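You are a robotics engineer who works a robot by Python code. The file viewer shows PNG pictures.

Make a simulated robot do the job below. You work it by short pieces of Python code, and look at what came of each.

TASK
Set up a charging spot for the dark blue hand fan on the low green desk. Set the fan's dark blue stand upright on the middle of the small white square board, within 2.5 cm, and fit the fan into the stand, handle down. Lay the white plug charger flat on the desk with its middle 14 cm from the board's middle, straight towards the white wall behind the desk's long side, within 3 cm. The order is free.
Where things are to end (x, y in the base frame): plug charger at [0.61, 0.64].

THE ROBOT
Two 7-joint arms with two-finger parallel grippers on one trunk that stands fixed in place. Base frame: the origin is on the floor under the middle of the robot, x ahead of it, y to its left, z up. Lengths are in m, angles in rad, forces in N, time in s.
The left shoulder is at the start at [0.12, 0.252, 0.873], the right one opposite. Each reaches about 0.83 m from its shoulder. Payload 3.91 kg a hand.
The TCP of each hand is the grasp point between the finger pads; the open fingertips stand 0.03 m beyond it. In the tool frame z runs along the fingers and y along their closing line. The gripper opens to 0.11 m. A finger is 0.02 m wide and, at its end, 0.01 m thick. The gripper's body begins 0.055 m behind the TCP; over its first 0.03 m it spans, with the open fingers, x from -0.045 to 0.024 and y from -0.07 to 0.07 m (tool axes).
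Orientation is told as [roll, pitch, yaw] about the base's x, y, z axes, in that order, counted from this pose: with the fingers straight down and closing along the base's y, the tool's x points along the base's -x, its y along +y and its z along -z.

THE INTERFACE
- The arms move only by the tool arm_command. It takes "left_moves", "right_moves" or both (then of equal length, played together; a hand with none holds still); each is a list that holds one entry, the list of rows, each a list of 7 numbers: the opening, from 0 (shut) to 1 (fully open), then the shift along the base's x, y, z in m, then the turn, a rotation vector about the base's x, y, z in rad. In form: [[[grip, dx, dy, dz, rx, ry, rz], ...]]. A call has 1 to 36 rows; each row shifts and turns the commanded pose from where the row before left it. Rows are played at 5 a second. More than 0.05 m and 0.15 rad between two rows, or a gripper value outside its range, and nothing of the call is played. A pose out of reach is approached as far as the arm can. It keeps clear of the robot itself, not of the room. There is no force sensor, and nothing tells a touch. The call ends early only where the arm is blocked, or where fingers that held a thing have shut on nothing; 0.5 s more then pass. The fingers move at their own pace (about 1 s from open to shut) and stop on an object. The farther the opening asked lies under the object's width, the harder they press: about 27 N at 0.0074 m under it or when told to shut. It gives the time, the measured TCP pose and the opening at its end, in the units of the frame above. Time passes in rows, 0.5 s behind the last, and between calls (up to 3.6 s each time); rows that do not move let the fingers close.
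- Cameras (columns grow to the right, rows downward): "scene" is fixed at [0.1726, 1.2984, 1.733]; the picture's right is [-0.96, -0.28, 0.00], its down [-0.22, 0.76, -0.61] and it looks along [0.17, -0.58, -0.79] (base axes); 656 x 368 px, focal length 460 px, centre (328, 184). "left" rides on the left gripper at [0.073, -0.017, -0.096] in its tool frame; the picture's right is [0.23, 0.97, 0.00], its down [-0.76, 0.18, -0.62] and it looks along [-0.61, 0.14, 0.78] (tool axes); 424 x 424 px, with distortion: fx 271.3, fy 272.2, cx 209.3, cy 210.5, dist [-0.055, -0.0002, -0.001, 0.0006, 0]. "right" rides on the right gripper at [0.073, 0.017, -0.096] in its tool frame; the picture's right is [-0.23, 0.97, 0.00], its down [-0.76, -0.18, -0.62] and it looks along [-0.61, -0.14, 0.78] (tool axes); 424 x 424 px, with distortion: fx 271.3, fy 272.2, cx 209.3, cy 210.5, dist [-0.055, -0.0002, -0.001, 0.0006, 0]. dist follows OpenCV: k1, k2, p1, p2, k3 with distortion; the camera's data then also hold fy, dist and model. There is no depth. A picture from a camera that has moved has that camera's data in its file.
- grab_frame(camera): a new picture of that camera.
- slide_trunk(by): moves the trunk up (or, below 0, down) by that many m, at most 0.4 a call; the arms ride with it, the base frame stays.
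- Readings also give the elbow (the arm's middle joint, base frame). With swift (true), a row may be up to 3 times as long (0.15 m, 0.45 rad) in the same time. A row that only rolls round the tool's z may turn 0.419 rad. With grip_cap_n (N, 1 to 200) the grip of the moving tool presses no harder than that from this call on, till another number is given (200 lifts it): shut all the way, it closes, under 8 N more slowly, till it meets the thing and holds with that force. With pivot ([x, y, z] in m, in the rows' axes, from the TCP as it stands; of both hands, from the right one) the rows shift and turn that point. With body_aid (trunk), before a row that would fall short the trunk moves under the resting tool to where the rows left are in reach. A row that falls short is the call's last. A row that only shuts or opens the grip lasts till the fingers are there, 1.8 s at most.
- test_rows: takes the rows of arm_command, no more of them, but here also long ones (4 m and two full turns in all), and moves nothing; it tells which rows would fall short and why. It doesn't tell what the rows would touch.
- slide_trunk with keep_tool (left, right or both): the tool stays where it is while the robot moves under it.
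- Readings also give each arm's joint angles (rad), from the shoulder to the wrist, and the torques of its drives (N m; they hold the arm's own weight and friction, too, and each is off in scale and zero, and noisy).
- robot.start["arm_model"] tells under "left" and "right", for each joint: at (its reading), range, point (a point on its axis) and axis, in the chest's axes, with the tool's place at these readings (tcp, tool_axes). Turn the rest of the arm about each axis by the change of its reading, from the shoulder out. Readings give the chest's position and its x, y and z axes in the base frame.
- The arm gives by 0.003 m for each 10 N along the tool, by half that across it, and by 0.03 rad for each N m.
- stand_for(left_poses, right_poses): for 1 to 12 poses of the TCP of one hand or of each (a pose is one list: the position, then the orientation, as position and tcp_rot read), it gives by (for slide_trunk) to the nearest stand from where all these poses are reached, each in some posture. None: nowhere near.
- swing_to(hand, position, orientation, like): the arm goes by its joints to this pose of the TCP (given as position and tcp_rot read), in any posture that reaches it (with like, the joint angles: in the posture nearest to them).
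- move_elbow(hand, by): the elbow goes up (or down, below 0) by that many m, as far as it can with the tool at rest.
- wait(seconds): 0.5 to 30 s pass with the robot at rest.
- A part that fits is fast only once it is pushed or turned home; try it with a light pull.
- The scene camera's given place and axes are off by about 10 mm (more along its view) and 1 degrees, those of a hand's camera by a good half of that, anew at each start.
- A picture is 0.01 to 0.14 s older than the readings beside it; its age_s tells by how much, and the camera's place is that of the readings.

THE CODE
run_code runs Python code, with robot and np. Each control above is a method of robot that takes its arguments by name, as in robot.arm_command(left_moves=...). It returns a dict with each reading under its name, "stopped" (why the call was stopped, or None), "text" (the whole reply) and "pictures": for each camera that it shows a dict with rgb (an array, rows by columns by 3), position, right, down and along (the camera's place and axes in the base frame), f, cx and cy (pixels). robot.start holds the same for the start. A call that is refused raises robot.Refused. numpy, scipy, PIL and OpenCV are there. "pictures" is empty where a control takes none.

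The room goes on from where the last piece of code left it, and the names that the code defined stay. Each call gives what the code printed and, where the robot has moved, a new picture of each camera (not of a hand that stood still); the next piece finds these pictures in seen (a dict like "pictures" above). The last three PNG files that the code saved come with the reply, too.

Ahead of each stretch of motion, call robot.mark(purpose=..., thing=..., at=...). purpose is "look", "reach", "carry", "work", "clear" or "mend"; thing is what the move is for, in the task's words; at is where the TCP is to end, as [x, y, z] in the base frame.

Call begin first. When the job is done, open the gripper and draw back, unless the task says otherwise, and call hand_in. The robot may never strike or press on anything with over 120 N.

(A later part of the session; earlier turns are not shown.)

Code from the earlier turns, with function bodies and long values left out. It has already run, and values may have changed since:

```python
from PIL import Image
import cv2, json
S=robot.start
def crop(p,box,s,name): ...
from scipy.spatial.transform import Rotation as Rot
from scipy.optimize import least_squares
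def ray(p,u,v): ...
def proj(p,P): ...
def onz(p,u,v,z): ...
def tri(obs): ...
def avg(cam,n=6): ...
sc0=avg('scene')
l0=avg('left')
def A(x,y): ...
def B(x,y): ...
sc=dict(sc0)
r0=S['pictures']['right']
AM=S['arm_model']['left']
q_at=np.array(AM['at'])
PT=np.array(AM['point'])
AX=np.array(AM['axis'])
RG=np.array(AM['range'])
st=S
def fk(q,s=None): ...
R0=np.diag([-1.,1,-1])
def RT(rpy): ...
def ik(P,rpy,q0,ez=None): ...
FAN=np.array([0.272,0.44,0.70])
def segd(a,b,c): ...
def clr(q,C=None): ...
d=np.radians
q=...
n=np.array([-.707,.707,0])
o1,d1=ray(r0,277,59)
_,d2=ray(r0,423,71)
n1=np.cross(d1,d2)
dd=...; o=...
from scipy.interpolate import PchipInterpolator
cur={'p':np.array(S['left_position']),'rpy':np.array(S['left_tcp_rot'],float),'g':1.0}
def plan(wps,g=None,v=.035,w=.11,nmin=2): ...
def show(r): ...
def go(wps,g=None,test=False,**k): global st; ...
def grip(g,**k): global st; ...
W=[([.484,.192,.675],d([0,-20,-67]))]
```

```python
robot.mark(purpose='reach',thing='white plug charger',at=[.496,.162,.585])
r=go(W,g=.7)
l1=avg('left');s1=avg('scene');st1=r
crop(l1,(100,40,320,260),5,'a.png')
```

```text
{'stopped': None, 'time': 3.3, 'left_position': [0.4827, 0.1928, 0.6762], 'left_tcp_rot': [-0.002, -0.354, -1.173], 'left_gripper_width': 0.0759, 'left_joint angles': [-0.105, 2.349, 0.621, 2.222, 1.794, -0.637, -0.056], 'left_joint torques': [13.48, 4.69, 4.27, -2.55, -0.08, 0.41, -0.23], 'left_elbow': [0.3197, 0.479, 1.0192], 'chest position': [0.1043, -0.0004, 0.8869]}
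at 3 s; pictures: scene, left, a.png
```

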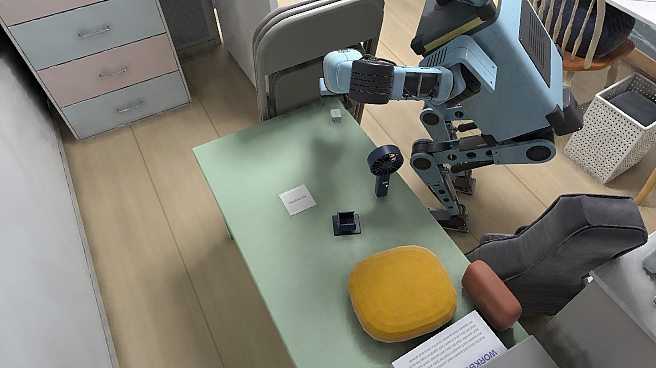

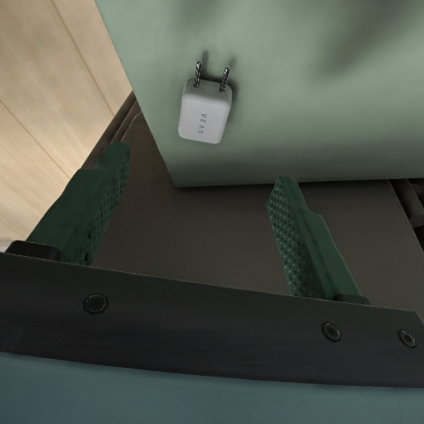

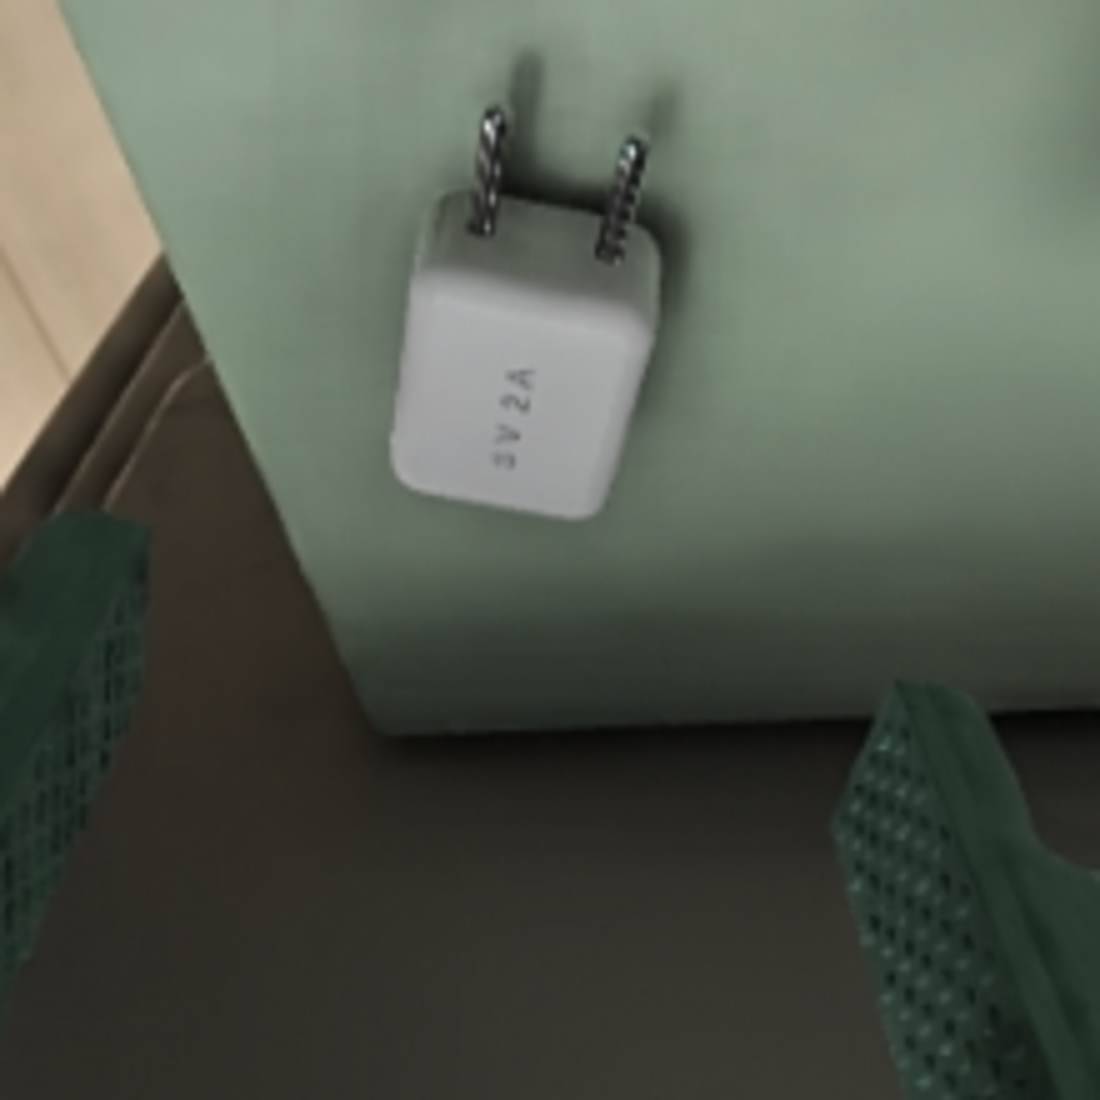

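```python
def C1(x,y):return (l1,100+x/5-.5,40+y/5-.5)
def C0(x,y):return (l0,x/12-.5,110+y/12-.5)
for nm,a,b in[('tip1',(493,112),(362,288)),('tip2',(635,142),(460,452)),('root1',(482,230),(232,322)),('root2',(608,257),(328,487)),('A',(522,378),(95,487))]:
    print(nm,tri([C1(*a),C0(*b)]))
for z in(.57,.575,.58):
    P=[onz(*C1(*a),z) for a in[(415,280),(655,322),(598,525),(385,485)]];print(np.array(P),np.mean(P,0))
for z in (.545,.55,.555):print(onz(*C1(440,188),z),onz(*C1(660,222),z),'corner',onz(*C1(378,737),z))
```

```text
tip1 (array([0.463 , 0.1969, 0.583 ]), [0.0005, 0.0005])
tip2 (array([0.4776, 0.2058, 0.5859]), [0.0005, 0.0005])
root1 (array([0.4715, 0.1808, 0.5795]), [0.0005, 0.0005])
root2 (array([0.4843, 0.1917, 0.5862]), [0.0005, 0.0005])
A (array([0.4837, 0.1741, 0.5943]), [0.0014, 0.0014])
[[0.4707 0.1629 0.57  ]
 [0.5021 0.1789 0.57  ]
 [0.52   0.1413 0.57  ]
 [0.4868 0.1257 0.57  ]] [0.4949 0.1522 0.57  ]
[[0.4695 0.1663 0.575 ]
 [0.4999 0.1819 0.575 ]
 [0.5173 0.1454 0.575 ]
 [0.4851 0.1302 0.575 ]] [0.4929 0.156  0.575 ]
[[0.4682 0.1698 0.58  ]
 [0.4977 0.1848 0.58  ]
 [0.5146 0.1495 0.58  ]
 [0.4834 0.1348 0.58  ]] [0.491  0.1597 0.58  ]
[0.4717 0.1621 0.545 ] [0.5021 0.1787 0.545 ] corner [0.5345 0.0303 0.545 ]
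[0.4706 0.1652 0.55  ] [0.5002 0.1813 0.55  ] corner [0.5318 0.0367 0.55  ]
[0.4695 0.1682 0.555 ] [0.4983 0.1839 0.555 ] corner [0.529  0.0431 0.555 ]
at 3 s; pictures: none, as the robot has not moved
```

```python
def gam(p,g=.55):return (255*(p['rgb']/255.)**g).astype(np.uint8)
def tile(items,s,name,cols=2):
    ims=[Image.fromarray(im).crop(b).resize(((b[2]-b[0])*s,(b[3]-b[1])*s),Image.BICUBIC) for im,b in items]
    w,h=ims[0].size;o=Image.new('RGB',(w*cols,h*((len(ims)+cols-1)//cols)))
    for i,im in enumerate(ims):o.paste(im,(w*(i%cols),h*(i//cols)))
    o.save(name)
tile([(gam(l0),(60,125,120,185)),(gam(l0),(280,170,340,230)),(gam(l1),(95,130,155,190)),(gam(l1),(255,165,315,225))],10,'a.png')
crop(gam(s1,.7),(305,75,375,145),14,'b.png')
```

```text
at 3 s; pictures: a.png, b.png
```

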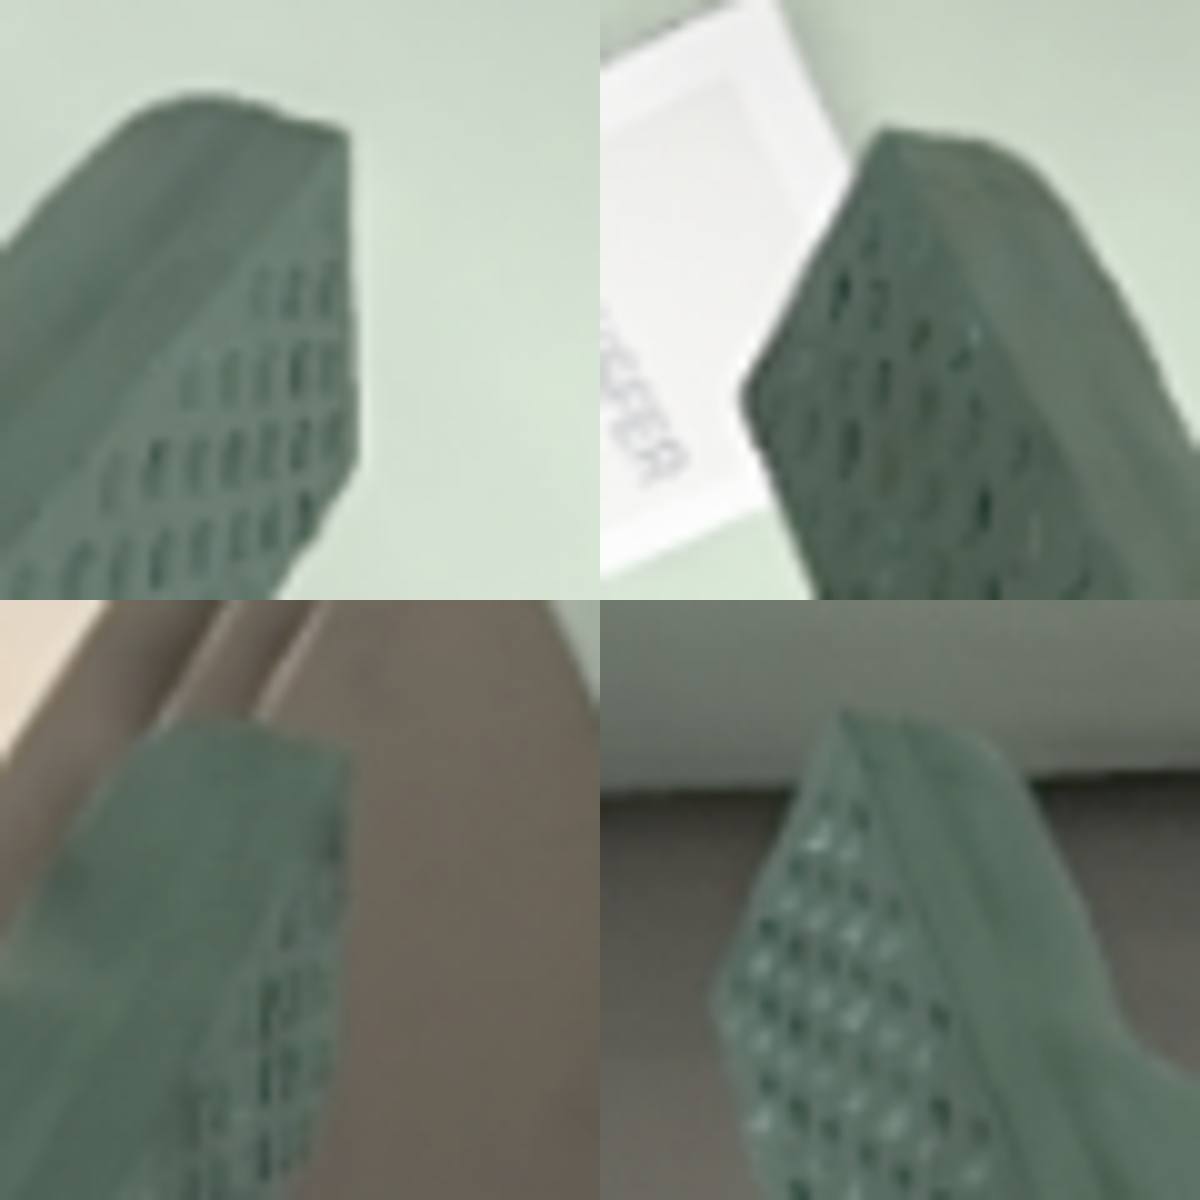

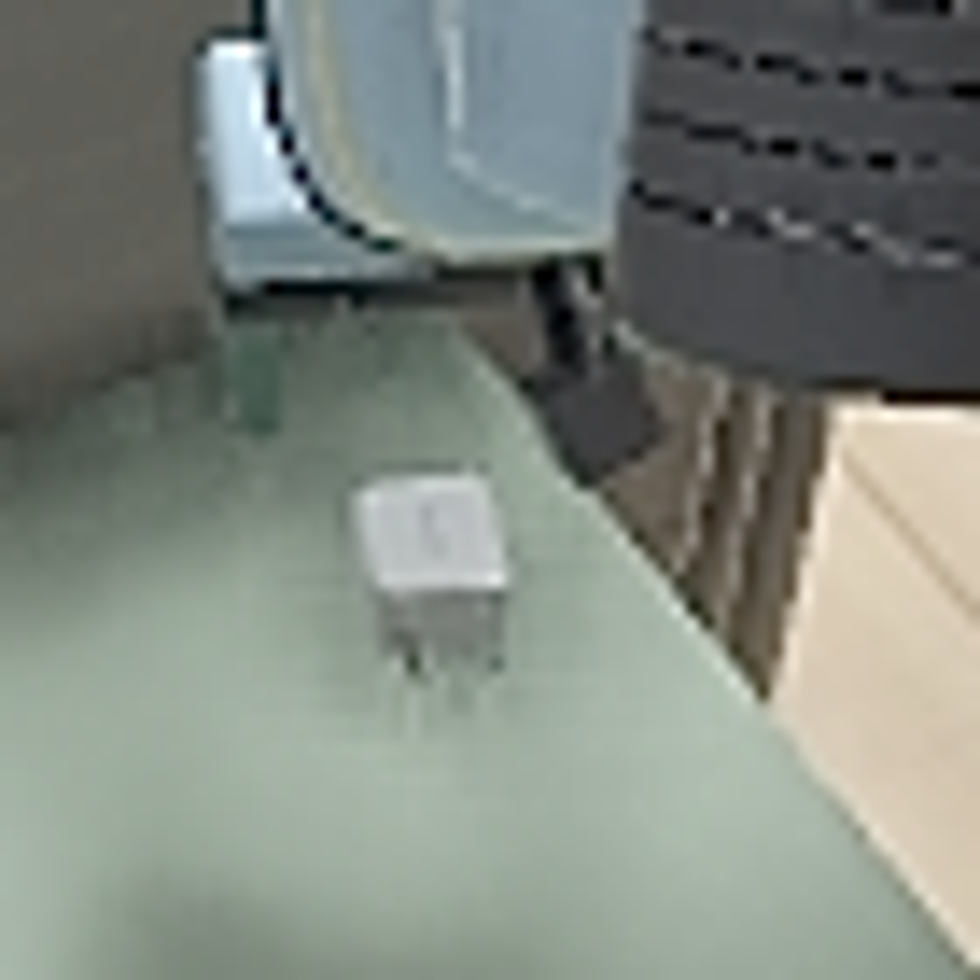

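```python
from scipy.ndimage import map_coordinates,gaussian_filter1d
def adj(p,x):
    M=np.array([p['right'],p['down'],p['along']]).T
    U,_,V=np.linalg.svd(M);M=U@V
    M2=M@Rot.from_rotvec(x[:3]).as_matrix();q=dict(p)
    q.update(right=M2[:,0],down=M2[:,1],along=M2[:,2],position=p['position']+M@x[3:6]);return q
def edge(p,a,b,n=8,w=3):
    a=np.array(a,float);b=np.array(b,float);t=(b-a)/np.linalg.norm(b-a);nn=np.array([-t[1],t[0]]);out=[];ss=np.arange(-w-1,w+1.01,.1)
    for f in np.linspace(0,1,n):
        c=a+f*(b-a);g=0
        for ch in range(3):
            pr=np.mean([map_coordinates(p['rgb'][:,:,ch].astype(float),(c+k*t+ss[:,None]*nn).T[::-1],order=1,mode='nearest') for k in(-1.5,-.75,0,.75,1.5)],0)
            g=g+gaussian_filter1d(pr,6,order=1)**2
        g[:10]=0;g[-10:]=0;out.append(c+ss[np.argmax(g)]*nn)
    return np.array(out)
LN=[('near',l0,edge(l0,(30,52),(80,4))),('near',l1,edge(l1,(96,4),(168,172),12)),('short',l1,edge(l1,(185,187),(265,184),5)),('short',l1,edge(l1,(305,182),(415,177),5)),
    ('far',l0,edge(l0,(290,291),(315,282),4)),('far',l0,edge(l0,(385,256),(420,243),4)),
    ('near',s1,edge(s1,(350,114),(372,142),6)),('near',s1,edge(s1,(402,178),(422,203),6)),('far',s1,edge(s1,(196,156),(224,217),6)),('far',s1,edge(s1,(240,251),(292,362),6)),('short',s1,edge(s1,(198,146),(255,125),6)),('short',l0,edge(l0,(58,246),(77,261),3))]
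for nm,p,e in LN:
    c=e-e.mean(0);print(nm,np.abs(c@np.linalg.svd(c)[2][1]).max().round(2),end='; ')
def D(x,y):return (s1,305+x/14-.5,75+y/14-.5)
OB={'tip1':[C1(493,112),C0(362,288)],'tip2':[C1(635,142),C0(460,452)],'root1':[C1(482,230),C0(232,322)],'root2':[C1(608,257),C0(328,487)],'A':[C1(522,378),C0(95,487)],
 'two':[C1(516,403),C0(58,497),D(433,532)],'b1':[A(322,565),B(600,492)],'b2':[A(174,631),B(663,585)],'b3':[A(402,688),B(742,422)],
 'sb':[A(493,755),B(840,335)],'s1':[A(525,733),B(895,333)],'s2':[A(627,728),B(912,222)],'s3':[A(636,808),B(1026,208)],'s4':[A(533,813),B(997,322)]}
FT=[(l0,S,1,-1,60+34.9-.5,125+13-.5),(l0,S,-1,-1,60+36-.5,125+47-.5),(l0,S,1,1,280+28.4-.5,170+12.5-.5),(l0,S,-1,1,280+13.8-.5,170+39.8-.5),
    (l1,st1,1,-1,95+35.5-.5,130+15.2-.5),(l1,st1,1,1,255+24-.5,165+10.8-.5),(l1,st1,-1,1,255+11-.5,165+40-.5)]
SK=[(sc0,np.array([0.3682,0.3911+.062,0.7565]),315+497/14-.5,90+793/14-.5)]
FLAT={'b1':.003,'b2':.003,'b3':.003}
def BA(verbose=True):
    global XH,XS,ZD,PTS
    names=list(OB);x0=np.r_[np.zeros(12),.555,d(45),.41,.965,-.335,.01,.03,0,np.concatenate([tri(OB[k])[0] for k in names])]
    def f(x):
        cache={}
        def cam(p):
            if id(p) not in cache:cache[id(p)]=adj(p,x[:6] if 'dist' in p else x[6:12])
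            return cache[id(p)]
        r=list(x[:3]/.008)+list(x[3:6]/.004)+list(x[6:9]/.014)+list(x[9:12]/np.array([.008,.008,.015]))
        z,th=x[12:14];u=np.array([np.cos(th),np.sin(th),0]);v=np.array([-np.sin(th),np.cos(th),0])
        L={'near':(u*x[14],v),'far':(u*x[15],v),'short':(v*x[16],u)}
        for nm,p,e in LN:
            c=cam(p);a,t=L[nm];nn=np.cross(a+[0,0,z]-c['position'],t);nn/=np.linalg.norm(nn)
            r+=[ray(c,*k)[1]@nn*c['f']/.8 for k in e]
        r+=[(x[17]-.01)/.001,(x[18]-.03)/.002,x[19]/.0007]
        for p,s,sx,sy,uu,vv in FT:
            P=np.array(s['left_position'])+RT(s['left_tcp_rot'])@[sx*x[17],sy*(s['left_gripper_width']/2+x[19]),x[18]]
            r+=list((proj(cam(p),P)[0]-[uu,vv])/.7)
        for p,P,uu,vv in SK:r+=list((proj(cam(p),P)[0]-[uu,vv])/.8)
        for i,k in enumerate(names):
            P=x[20+3*i:23+3*i]
            for p,uu,vv in OB[k]:r+=list((proj(cam(p),P)[0]-[uu,vv])/.7)
            if k in FLAT:r.append((P[2]-z-FLAT[k])/.001)
        return np.array(r)
    s=least_squares(f,x0,loss='soft_l1',x_scale=.01);x=s.x;sd=np.sqrt(np.diag(np.linalg.inv(s.jac.T@s.jac)))
    XH,XS,ZD=x[:6],x[6:12],x[12];PTS={k:x[20+3*i:23+3*i] for i,k in enumerate(names)}
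    print('\ncost',s.cost,len(s.fun),'max',np.abs(s.fun).max(),'\nXH',XH,sd[:6],'\nXS',XS,'\ndesk',x[12:17],sd[12],'finger',x[17:20])
    if verbose:
        for k in names:print(k,PTS[k])
BA()
H=lambda p:adj(p,XH if 'dist' in p else XS)
```

```text
near 0.31; near 0.25; short 0.12; short 0.04; far 1.82; far 0.17; near 1.28; near 0.2; far 0.09; far 1.37; short 0.22; short 0.0; 
cost 18.47593031670293 163 max 4.698640341138752 
XH [ 0.0031  0.0048  0.0047  0.0019 -0.0005  0.0007] [0.0041 0.0041 0.0027 0.0006 0.0013 0.0016] 
XS [-0.0118 -0.0109  0.0034  0.0004 -0.0001 -0.0009] 
desk [ 0.5483  0.7816  0.4066  0.9656 -0.3484] 0.003035894303456971 finger [0.0099 0.0292 0.0008]
tip1 [0.469  0.1914 0.5663]
tip2 [0.4861 0.1993 0.5662]
root1 [0.4783 0.1738 0.5622]
root2 [0.4939 0.1833 0.5654]
A [0.4921 0.1656 0.5761]
two [0.494  0.1615 0.5764]
b1 [0.5128 0.4755 0.5513]
b2 [0.5753 0.5385 0.5516]
b3 [0.4493 0.5388 0.5513]
sb [0.3901 0.5666 0.5531]
s1 [0.3729 0.5711 0.5877]
s2 [0.3275 0.553  0.5859]
s3 [0.3098 0.5973 0.5867]
s4 [0.3562 0.615  0.5882]
at 3 s; pictures: none, as the robot has not moved
```

```python
h=H(l1)
P=np.array([onz(h,*C1(*a)[1:],.575) for a in[(415,280),(655,322),(598,525),(385,485)]]);c=P.mean(0)
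ang=np.degrees([np.arctan2(*(P[1]-P[0])[1::-1]),np.arctan2(*(P[2]-P[3])[1::-1]),np.arctan2(*(P[0]-P[3])[1::-1])-np.pi/2,np.arctan2(*(P[1]-P[2])[1::-1])-np.pi/2])
print(P,c,ang)
yaw=ang.mean()-90
assert abs(yaw+65)<5
Pg=np.r_[c[:2]-.007*np.array([np.cos(d(yaw)),np.sin(d(yaw))]),.587];print(Pg)
robot.mark(purpose='reach',thing='white plug charger',at=Pg.tolist())
r=go([(Pg,d([0,-20,yaw]))],v=.022)
if not r['stopped']:
    grip(0,grip_cap_n=15)
l2=avg('left');st2=st
crop(gam(l2,.7),(100,60,320,280),4,'a.png')
```

```text
[[0.4715 0.1693 0.575 ]
 [0.5017 0.1846 0.575 ]
 [0.519  0.1486 0.575 ]
 [0.487  0.1337 0.575 ]] [0.4948 0.159  0.575 ] [26.843  24.9415 23.506  25.543 ]
[0.4918 0.1654 0.587 ]
{'stopped': None, 'time': 5.0, 'left_position': [0.4905, 0.1655, 0.5885], 'left_tcp_rot': [-0.004, -0.348, -1.132], 'left_gripper_width': 0.0759, 'left_joint angles': [-0.499, 2.381, 0.808, 2.138, 1.395, -0.656, 0.243], 'left_joint torques': [14.84, 1.5, 4.51, -0.56, -0.14, 0.39, -0.19], 'left_elbow': [0.3702, 0.4668, 0.9339], 'chest position': [0.1046, 0.0012, 0.8864]}
{'stopped': None, 'time': 7.2, 'left_position': [0.4907, 0.1657, 0.5884], 'left_tcp_rot': [-0.004, -0.348, -1.132], 'left_gripper_width': 0.0352, 'left_joint angles': [-0.497, 2.381, 0.806, 2.138, 1.395, -0.656, 0.244], 'left_joint torques': [15.08, 2.16, 4.79, -0.7, -0.04, 0.25, -0.28], 'left_elbow': [0.3702, 0.4668, 0.9339], 'chest position': [0.1049, 0.0012, 0.8863]}
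at 7 s; pictures: scene, left, a.png
```

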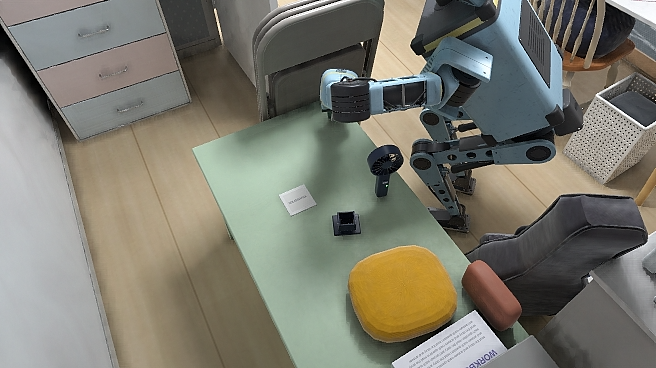

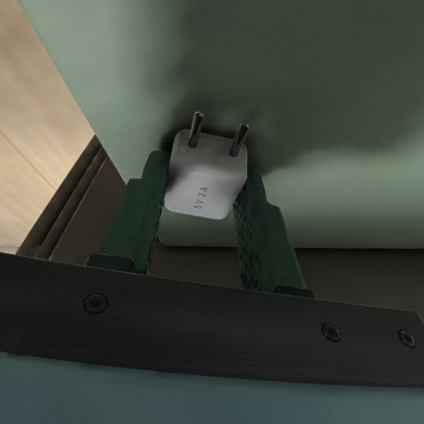

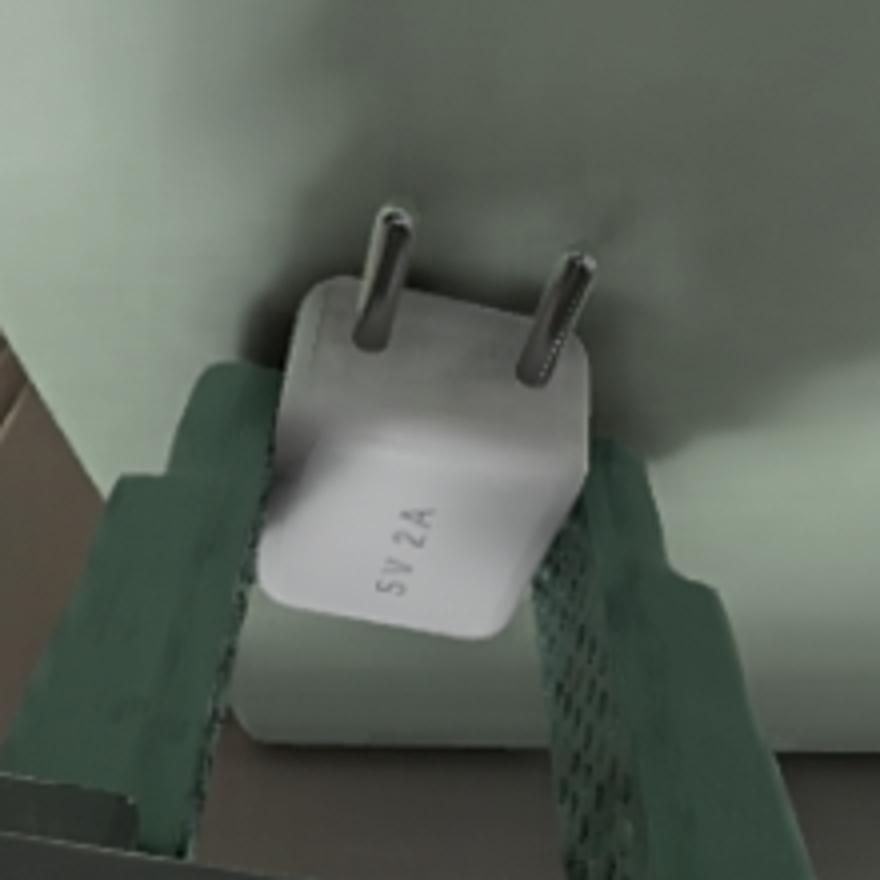

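```python
W=[([.495,.195,.645],d([0,-20,-60])),([.555,.42,.665],d([0,-20,-28])),([.605,.625,.635],d([0,-20,-2])),([.607,.639,.5885],d([0,-20,0]))]
rows,Y,g=plan(W,v=.032);t=robot.test_rows(left_moves=[rows])['text'];print(len(rows),t)
if 'every row' in t:
    robot.mark(purpose='carry',thing='white plug charger',at=[.607,.639,.5885])
    r=go(W,v=.032)
    l3=avg('left');st3=st
    crop(gam(l3,.7),(100,60,320,280),4,'a.png')
```

```text
22 every row is in reach
{'stopped': 'stopped in row 11 (left hand): the held thing left the tool; the commanded pose is now the measured one', 'time': 9.7, 'left_position': [0.5425, 0.3821, 0.666], 'left_tcp_rot': [-0.003, -0.352, -0.58], 'left_gripper_width': 0.0129, 'left_joint angles': [-0.188, 1.878, 0.723, 1.965, 1.646, -0.937, 0.033], 'left_joint torques': [12.59, 7.03, 5.87, -1.83, 0.01, 0.22, -0.29], 'left_elbow': [0.2296, 0.5613, 0.9272], 'chest position': [0.1039, -0.0002, 0.8874]}
time: 9.7
left_position: [0.5425, 0.3821, 0.666]
left_tcp_rot: [-0.003, -0.352, -0.58]
left_gripper_width: 0.0129
left_joint angles: [-0.188, 1.878, 0.723, 1.965, 1.646, -0.937, 0.033]
left_joint torques: [12.59, 7.03, 5.87, -1.83, 0.01, 0.22, -0.29]
left_elbow: [0.2296, 0.5613, 0.9272]
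right_position: [0.3849, -0.3195, 0.8351]
right_tcp_rot: [0.001, 0.0, 0.0]
right_gripper_width: 0.11
right_joint angles: [0.67, 2.121, 0.41, 2.313, -0.958, 1.419, -2.311]
right_joint torques: [6.81, 10.36, 7.24, -4.83, 0.1, 0.02, 0.05]
right_elbow: [0.1605, -0.5295, 1.0548]
left joints allow a turn about the tool's z of: [2.967, -2.967]
trunk travel left (down, up): [-0.139, 0.375]
chest position: [0.1039, -0.0002, 0.8874]
chest axes: [[0.736, 0.0002, -0.677], [-0.0001, 1.0, 0.0002], [0.677, -0.0001, 0.736]]
stopped in row 11 (left hand): the held thing left the tool; the commanded pose is now the measured one
at 10 s; pictures: scene, left, a.png
```

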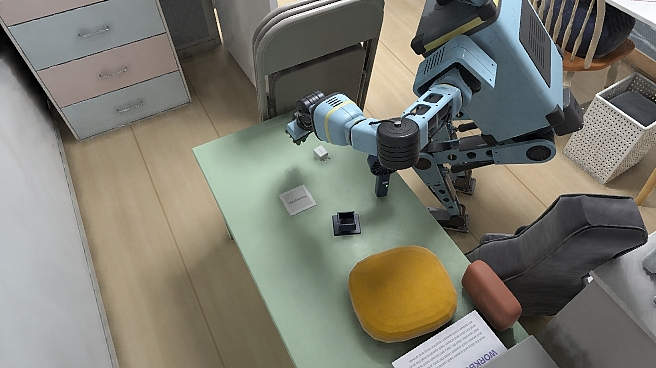

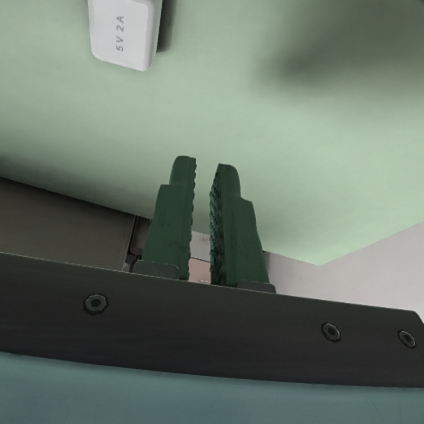

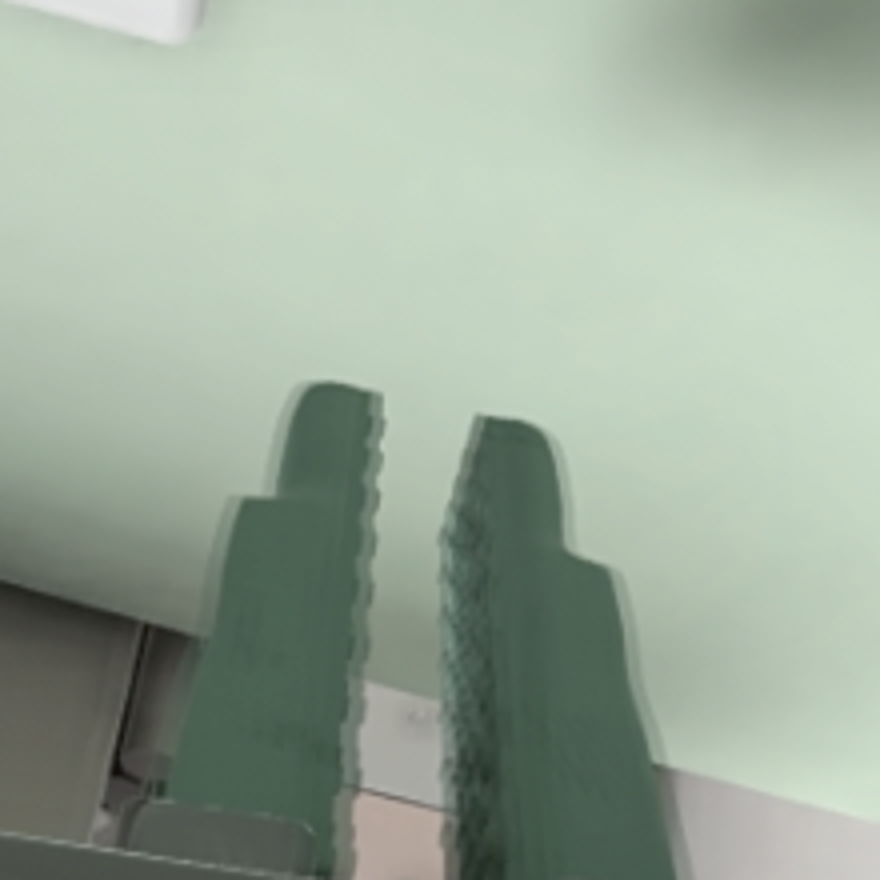

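```python
cur.update(p=np.array(st['left_position']),rpy=np.array(st['left_tcp_rot']),g=0.)
print(np.array(rows)[:12])
l3=avg('left');s3=avg('scene')
def C2(x,y):return (l2,100+x/4-.5,60+y/4-.5)
def T(obs):return tri([(H(p),u,v) for p,u,v in obs])
for nm,a in[('tip1',(396,220)),('tip2',(580,266)),('root1',(371,340)),('root2',(533,375)),('A',(421,518)),('two',(411,538))]:
    print(nm,T(OB[nm]+[C2(*a)]),T(OB[nm][:1]+[C2(*a)]))
LN+=[('near',l2,edge(l2,(20,5),(92,128),10,4)),('short',l2,edge(l2,(170,246),(230,247),5)),('short',l2,edge(l2,(300,248),(415,248),6)),('short',l3,edge(l3,(5,177),(135,215),8)),('short',l3,edge(l3,(275,253),(315,264),4)),('far',l3,edge(l3,(330,261),(418,222),8))]
OB['b1']+=[];BA()
crop(gam(l3,.8),(0,0,424,424),2,'a.png');crop(s3,(270,115,420,245),7,'b.png')
im=gam(l2,.7).copy();im=cv2.resize(im[60:280,100:320],None,fx=4,fy=4,interpolation=cv2.INTER_CUBIC)
for sy in(-1,1):
    Q=np.array(st2['left_position'])+np.array([[.01,sy*.018,0],[.01,sy*.018,.03],[-.01,sy*.018,.03],[-.01,sy*.018,0]])@RT(st2['left_tcp_rot']).T;print(Q)
    cv2.polylines(im,[((proj(H(l2),Q)+.5-[100,60])*4).astype(np.int32)],True,(255,0,0),1)
Image.fromarray(im).save('c.png')
```

```text
[[ 0.      0.0002  0.0053  0.0161  0.      0.      0.0157]
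 [ 0.      0.0007  0.0074  0.0194  0.     -0.      0.021 ]
 [ 0.      0.0013  0.0099  0.0172 -0.      0.      0.0276]
 [ 0.      0.0018  0.0133  0.007   0.     -0.      0.0362]
 [ 0.      0.0035  0.018   0.0041  0.      0.      0.0476]
 [ 0.      0.0056  0.023   0.0038 -0.      0.      0.0592]
 [ 0.      0.0074  0.0274  0.0033  0.      0.      0.0694]
 [ 0.      0.0088  0.031   0.0027  0.     -0.      0.0773]
 [ 0.      0.0097  0.0334  0.0021  0.      0.      0.082 ]
 [ 0.      0.0099  0.0342  0.0014  0.     -0.      0.0829]
 [ 0.      0.0093  0.0334  0.0007 -0.     -0.      0.0797]
 [ 0.      0.0082  0.0316 -0.      0.      0.      0.0737]]
tip1 (array([0.4682, 0.1918, 0.5672]), [0.0005, 0.0004, 0.0009]) (array([0.4692, 0.1894, 0.5636]), [0.0006, 0.0006])
tip2 (array([0.4861, 0.1985, 0.5654]), [0.0005, 0.0005, 0.001]) (array([0.4868, 0.1973, 0.5633]), [0.0007, 0.0007])
root1 (array([0.4768, 0.1751, 0.5643]), [0.0008, 0.0007, 0.0012]) (array([0.4778, 0.1725, 0.5613]), [0.0009, 0.0009])
root2 (array([0.4945, 0.182 , 0.5633]), [0.0002, 0.0008, 0.001]) (array([0.4954, 0.18  , 0.5606]), [0.0005, 0.0005])
A (array([0.492 , 0.1651, 0.5757]), [0.0004, 0.0005, 0.0008]) (array([0.4922, 0.1644, 0.5748]), [0.0006, 0.0006])
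two (array([0.4953, 0.1589, 0.5738]), [0.0007, 0.0007, 0.0012, 0.0012]) (array([0.4943, 0.1595, 0.5742]), [0.0007, 0.0007])

cost 24.31123970670195 204 max 4.087377918932971 
XH [ 0.0054  0.0092  0.0016  0.0013  0.0008 -0.0006] [0.0034 0.0029 0.0017 0.0005 0.0015 0.0015] 
XS [-0.0104 -0.0109 -0.0018  0.002   0.0001  0.0076] 
desk [ 0.553   0.7864  0.4073  0.9618 -0.3457] 0.0020482796635506143 finger [0.0099 0.0276 0.0009]
tip1 [0.4679 0.1934 0.5704]
tip2 [0.4847 0.2013 0.5703]
root1 [0.4771 0.1763 0.5665]
root2 [0.4923 0.1858 0.57  ]
A [0.4905 0.1687 0.5809]
two [0.4924 0.1646 0.581 ]
b1 [0.5098 0.4755 0.5559]
b2 [0.5714 0.5384 0.556 ]
b3 [0.4466 0.538  0.5559]
sb [0.388  0.5656 0.5568]
s1 [0.371  0.5701 0.5912]
s2 [0.326  0.5518 0.5895]
s3 [0.3081 0.5959 0.5904]
s4 [0.3542 0.6136 0.5918]
[[0.4704 0.1666 0.5851]
 [0.4746 0.1573 0.5569]
 [0.4826 0.1403 0.5637]
 [0.4784 0.1496 0.5919]]
[[0.503  0.1818 0.5849]
 [0.5072 0.1725 0.5567]
 [0.5152 0.1555 0.5635]
 [0.511  0.1648 0.5917]]
at 10 s; pictures: a.png, b.png, c.png
```

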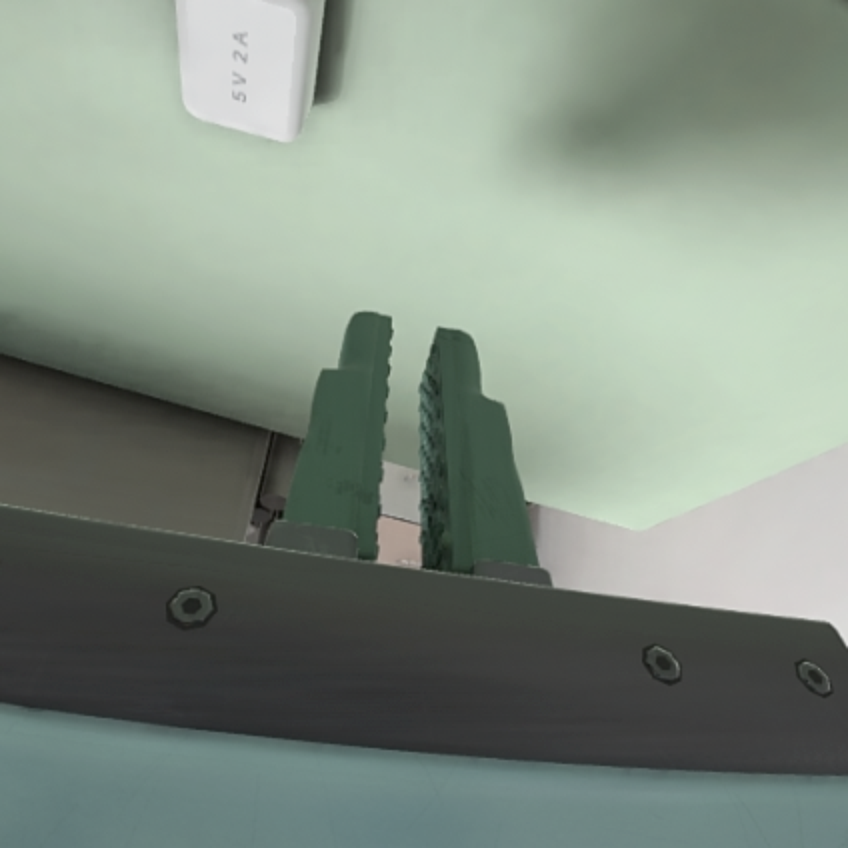

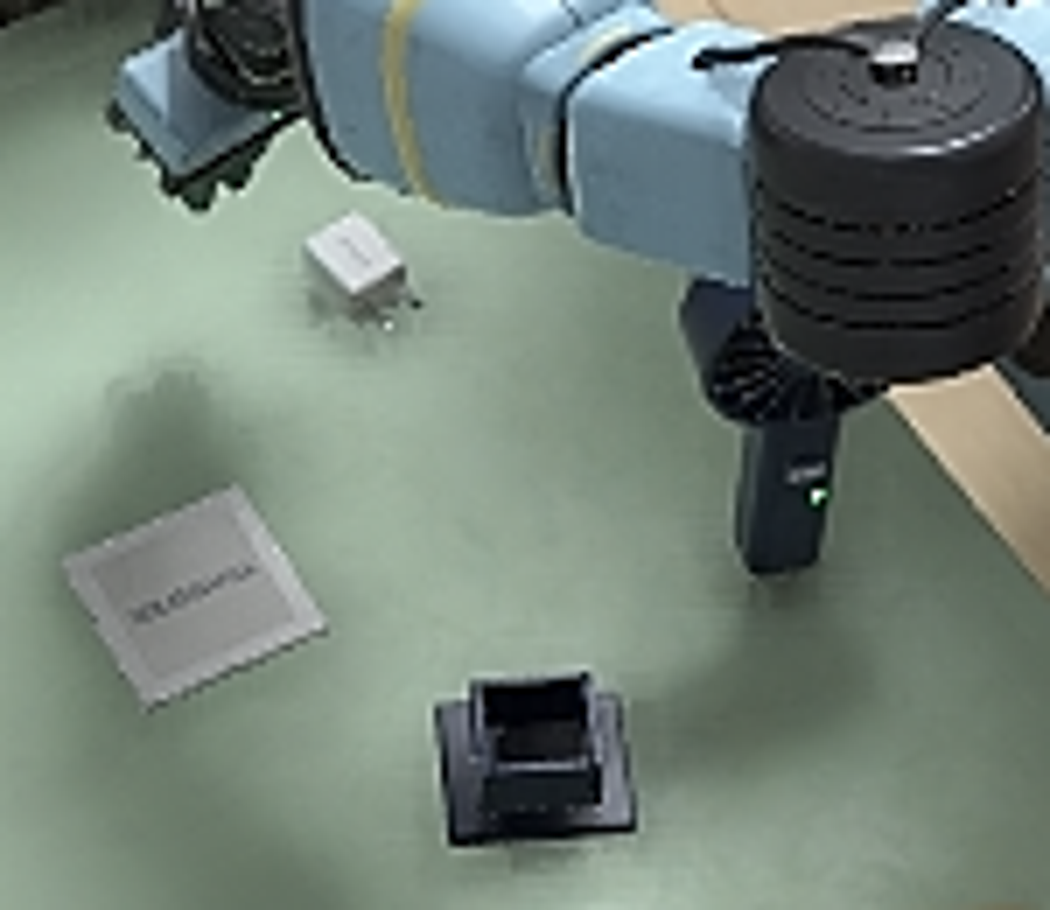

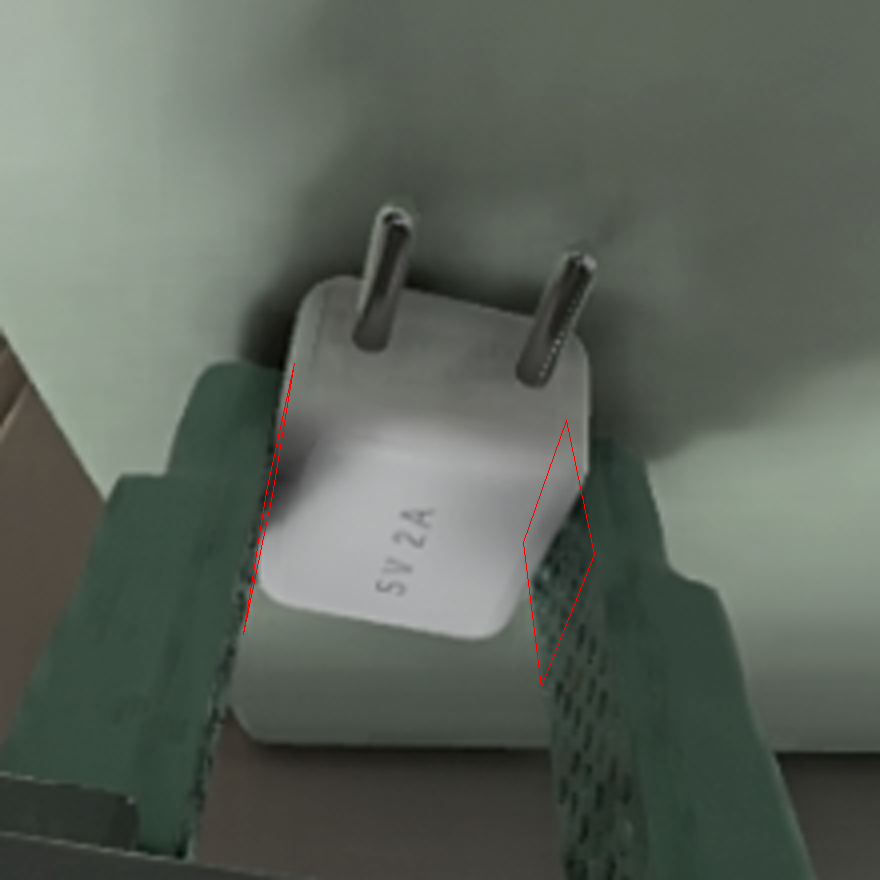

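```python
h=H(l3);hs=H(s3)
P=np.array([onz(hs,270+x/7-.5,115+y/7-.5,.577) for x,y in[(405,260),(350,295),(303,245),(354,210)]]);c=P.mean(0);print(P,c)
a,b=onz(h,120,18.5,.578),onz(h,119.3,47.5,.578);print(a,b,(a+b)/2,np.degrees(np.arctan2(*(b-a)[1::-1])))
e=[onz(h,*k,.577) for k in edge(l3,(102,60),(139,69.5),2)];print(np.degrees(np.arctan2(*(e[1]-e[0])[1::-1]))-90)
c=(a+b)/2;yaw=np.degrees(np.arctan2(*(e[1]-e[0])[1::-1]))-90
u=np.array([np.cos(d(yaw)),np.sin(d(yaw))])
Pg=np.r_[c[:2]-.007*u,.584]
robot.mark(purpose='mend',thing='white plug charger',at=Pg.tolist())
r=go([(np.r_[c[:2]-.015*u,.635],d([0,-15,yaw]))],g=.65,v=.02)
l4=avg('left');st4=st
crop(gam(l4,.8),(100,40,320,260),5,'a.png')
```

```text
[[0.47   0.3425 0.577 ]
 [0.4884 0.3704 0.577 ]
 [0.519  0.3471 0.577 ]
 [0.5025 0.3192 0.577 ]] [0.495  0.3448 0.577 ]
[0.4892 0.3481 0.578 ] [0.502  0.3386 0.578 ] [0.4956 0.3434 0.578 ] -36.751037677010245
-35.640198046602436
{'stopped': None, 'time': 11.4, 'left_position': [0.484, 0.3524, 0.6352], 'left_tcp_rot': [0.001, -0.262, -0.622], 'left_gripper_width': 0.0708, 'left_joint angles': [-0.178, 1.843, 0.649, 2.168, 1.489, -0.981, 0.197], 'left_joint torques': [11.01, 6.92, 5.28, -0.53, -0.08, 0.2, -0.26], 'left_elbow': [0.2183, 0.5698, 0.9215], 'chest position': [0.1039, -0.0001, 0.8875]}
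at 11 s; pictures: scene, left, a.png
```

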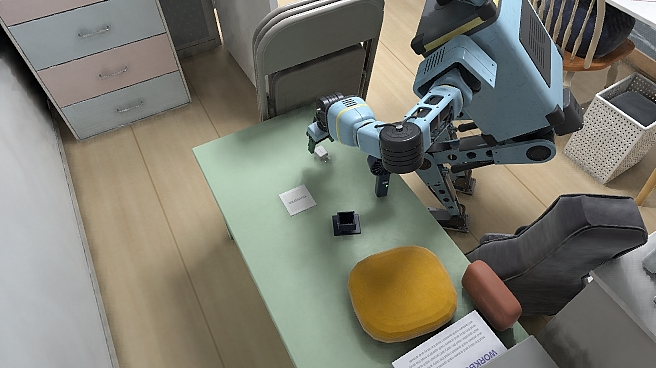

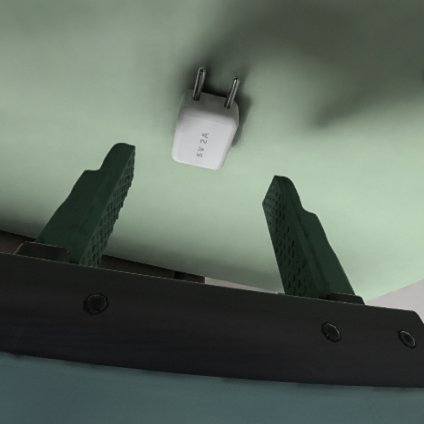

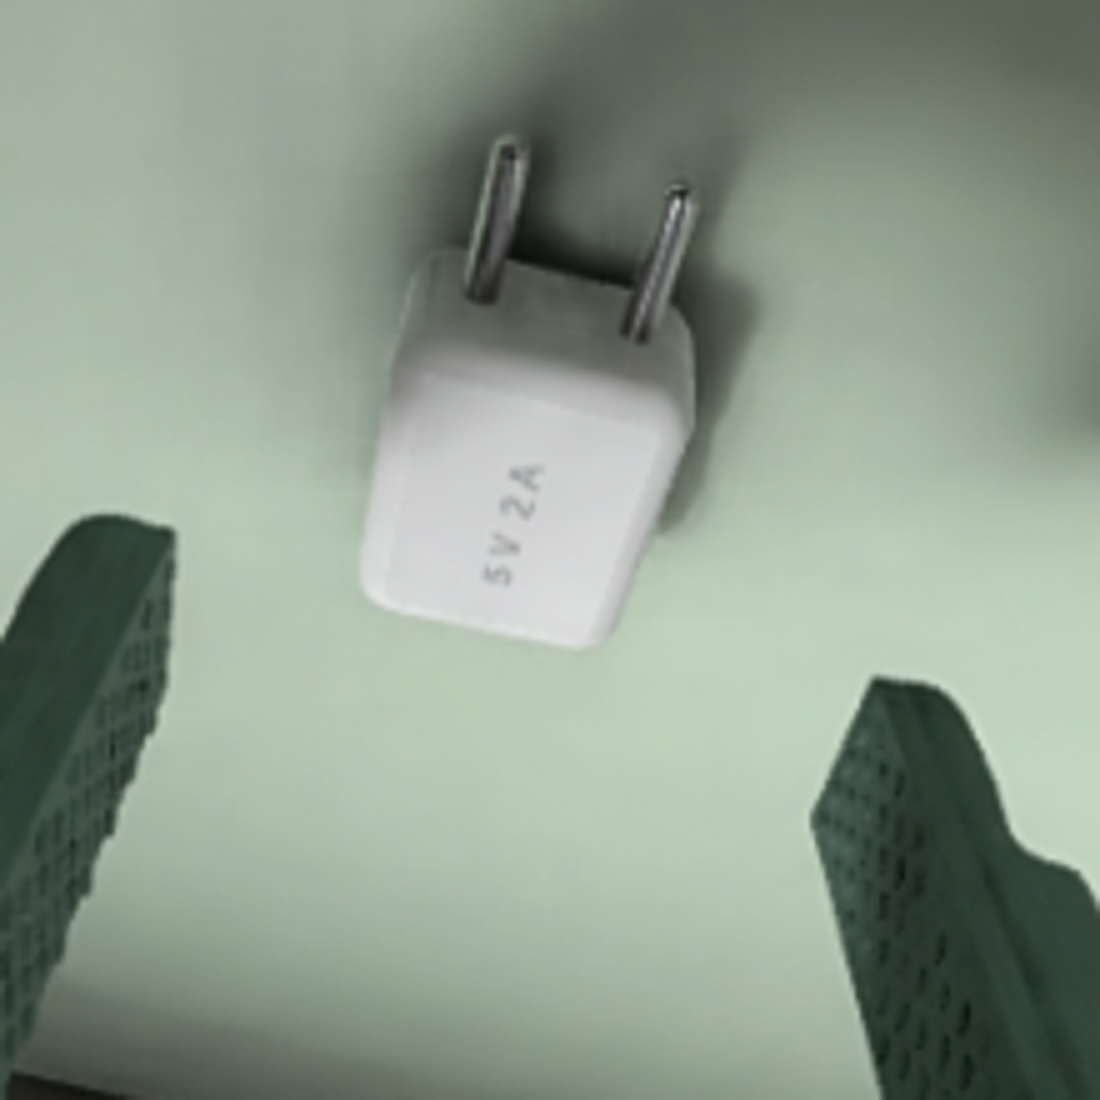

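```python
def C4(x,y):return (l4,100+x/5-.5,40+y/5-.5)
OB['A2']=[(l3,120,18.5),C4(527,477)];OB['two2']=[(l3,119.7,28),C4(518,507)];OB['five2']=[(l3,119.3,47.5),C4(498,575)]
FT+=[(l4,st4,1,-1,*C4(176,530)[1:]),(l4,st4,1,1,*C4(874,676)[1:]),(l4,st4,-1,1,*C4(810,820)[1:])]
BA();h=H(l4)
for z in(.572,.575,.578):
    P=np.array([onz(h,*C4(*a)[1:],z-.002) for a in[(395,345),(693,410),(603,655),(355,600)]]);print(z,P.mean(0),np.linalg.norm(P-np.roll(P,1,0),axis=1))
print(clr(np.array(st['left_joint angles'])))
```

```text
cost 33.35377611731091 222 max 4.261926958363591 
XH [ 0.0051  0.0082  0.0019  0.0017  0.0014 -0.0009] [0.0032 0.0028 0.0015 0.0005 0.0016 0.0015] 
XS [-0.0102 -0.0111 -0.0009  0.0018  0.0002  0.0063] 
desk [ 0.5535  0.7857  0.4076  0.9625 -0.3458] 0.002171463015415534 finger [0.0098 0.0264 0.0006]
tip1 [0.4683 0.1933 0.5707]
tip2 [0.4851 0.2012 0.5706]
root1 [0.4775 0.1761 0.5668]
root2 [0.4928 0.1857 0.5702]
A [0.4909 0.1684 0.5811]
two [0.4928 0.1643 0.5813]
b1 [0.5103 0.4757 0.5564]
b2 [0.572  0.5385 0.5565]
b3 [0.4471 0.5382 0.5564]
sb [0.3886 0.5659 0.5573]
s1 [0.3715 0.5703 0.5917]
s2 [0.3265 0.5521 0.5899]
s3 [0.3086 0.5962 0.5908]
s4 [0.3548 0.6139 0.5922]
A2 [0.4912 0.3449 0.5713]
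two2 [0.4954 0.3416 0.5709]
five2 [0.5046 0.3348 0.5711]
0.572 [0.4966 0.3402 0.57  ] [0.0407 0.0358 0.042  0.0357]
0.575 [0.4944 0.3414 0.573 ] [0.0398 0.035  0.0411 0.035 ]
0.578 [0.4923 0.3426 0.576 ] [0.0389 0.0342 0.0402 0.0342]
[np.float64(0.167), np.float64(0.124), np.float64(0.15)]
at 11 s; pictures: none, as the robot has not moved
```

```python
c=np.array([.4962,.3406]);Pg=np.r_[c-.005*u,.580]
robot.mark(purpose='mend',thing='white plug charger',at=Pg.tolist())
r=go([(Pg,d([0,-15,yaw]))],v=.016)
l5a=avg('left',3);st5a=st
if not r['stopped']:grip(0,grip_cap_n=200)
l5=avg('left');st5=st
crop(gam(l5a,.7),(100,60,320,280),4,'a.png');crop(gam(l5,.7),(100,60,320,280),4,'b.png')
```

```text
{'stopped': None, 'time': 12.7, 'left_position': [0.4925, 0.3428, 0.5814], 'left_tcp_rot': [-0.001, -0.262, -0.624], 'left_gripper_width': 0.0707, 'left_joint angles': [-0.337, 1.962, 0.614, 2.101, 1.391, -0.799, 0.283], 'left_joint torques': [10.59, 4.84, 4.31, -0.37, -0.02, 0.6, -0.28], 'left_elbow': [0.2563, 0.553, 0.9189], 'chest position': [0.1036, -0.0002, 0.8876]}
{'stopped': None, 'time': 13.6, 'left_position': [0.4928, 0.3425, 0.5814], 'left_tcp_rot': [-0.001, -0.261, -0.619], 'left_gripper_width': 0.035, 'left_joint angles': [-0.337, 1.962, 0.614, 2.101, 1.388, -0.799, 0.293], 'left_joint torques': [10.22, 5.95, 3.96, 0.18, 0.0, 0.16, -0.33], 'left_elbow': [0.2563, 0.553, 0.9189], 'chest position': [0.1036, -0.0003, 0.8875]}
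at 14 s; pictures: scene, left, a.png, b.png
```

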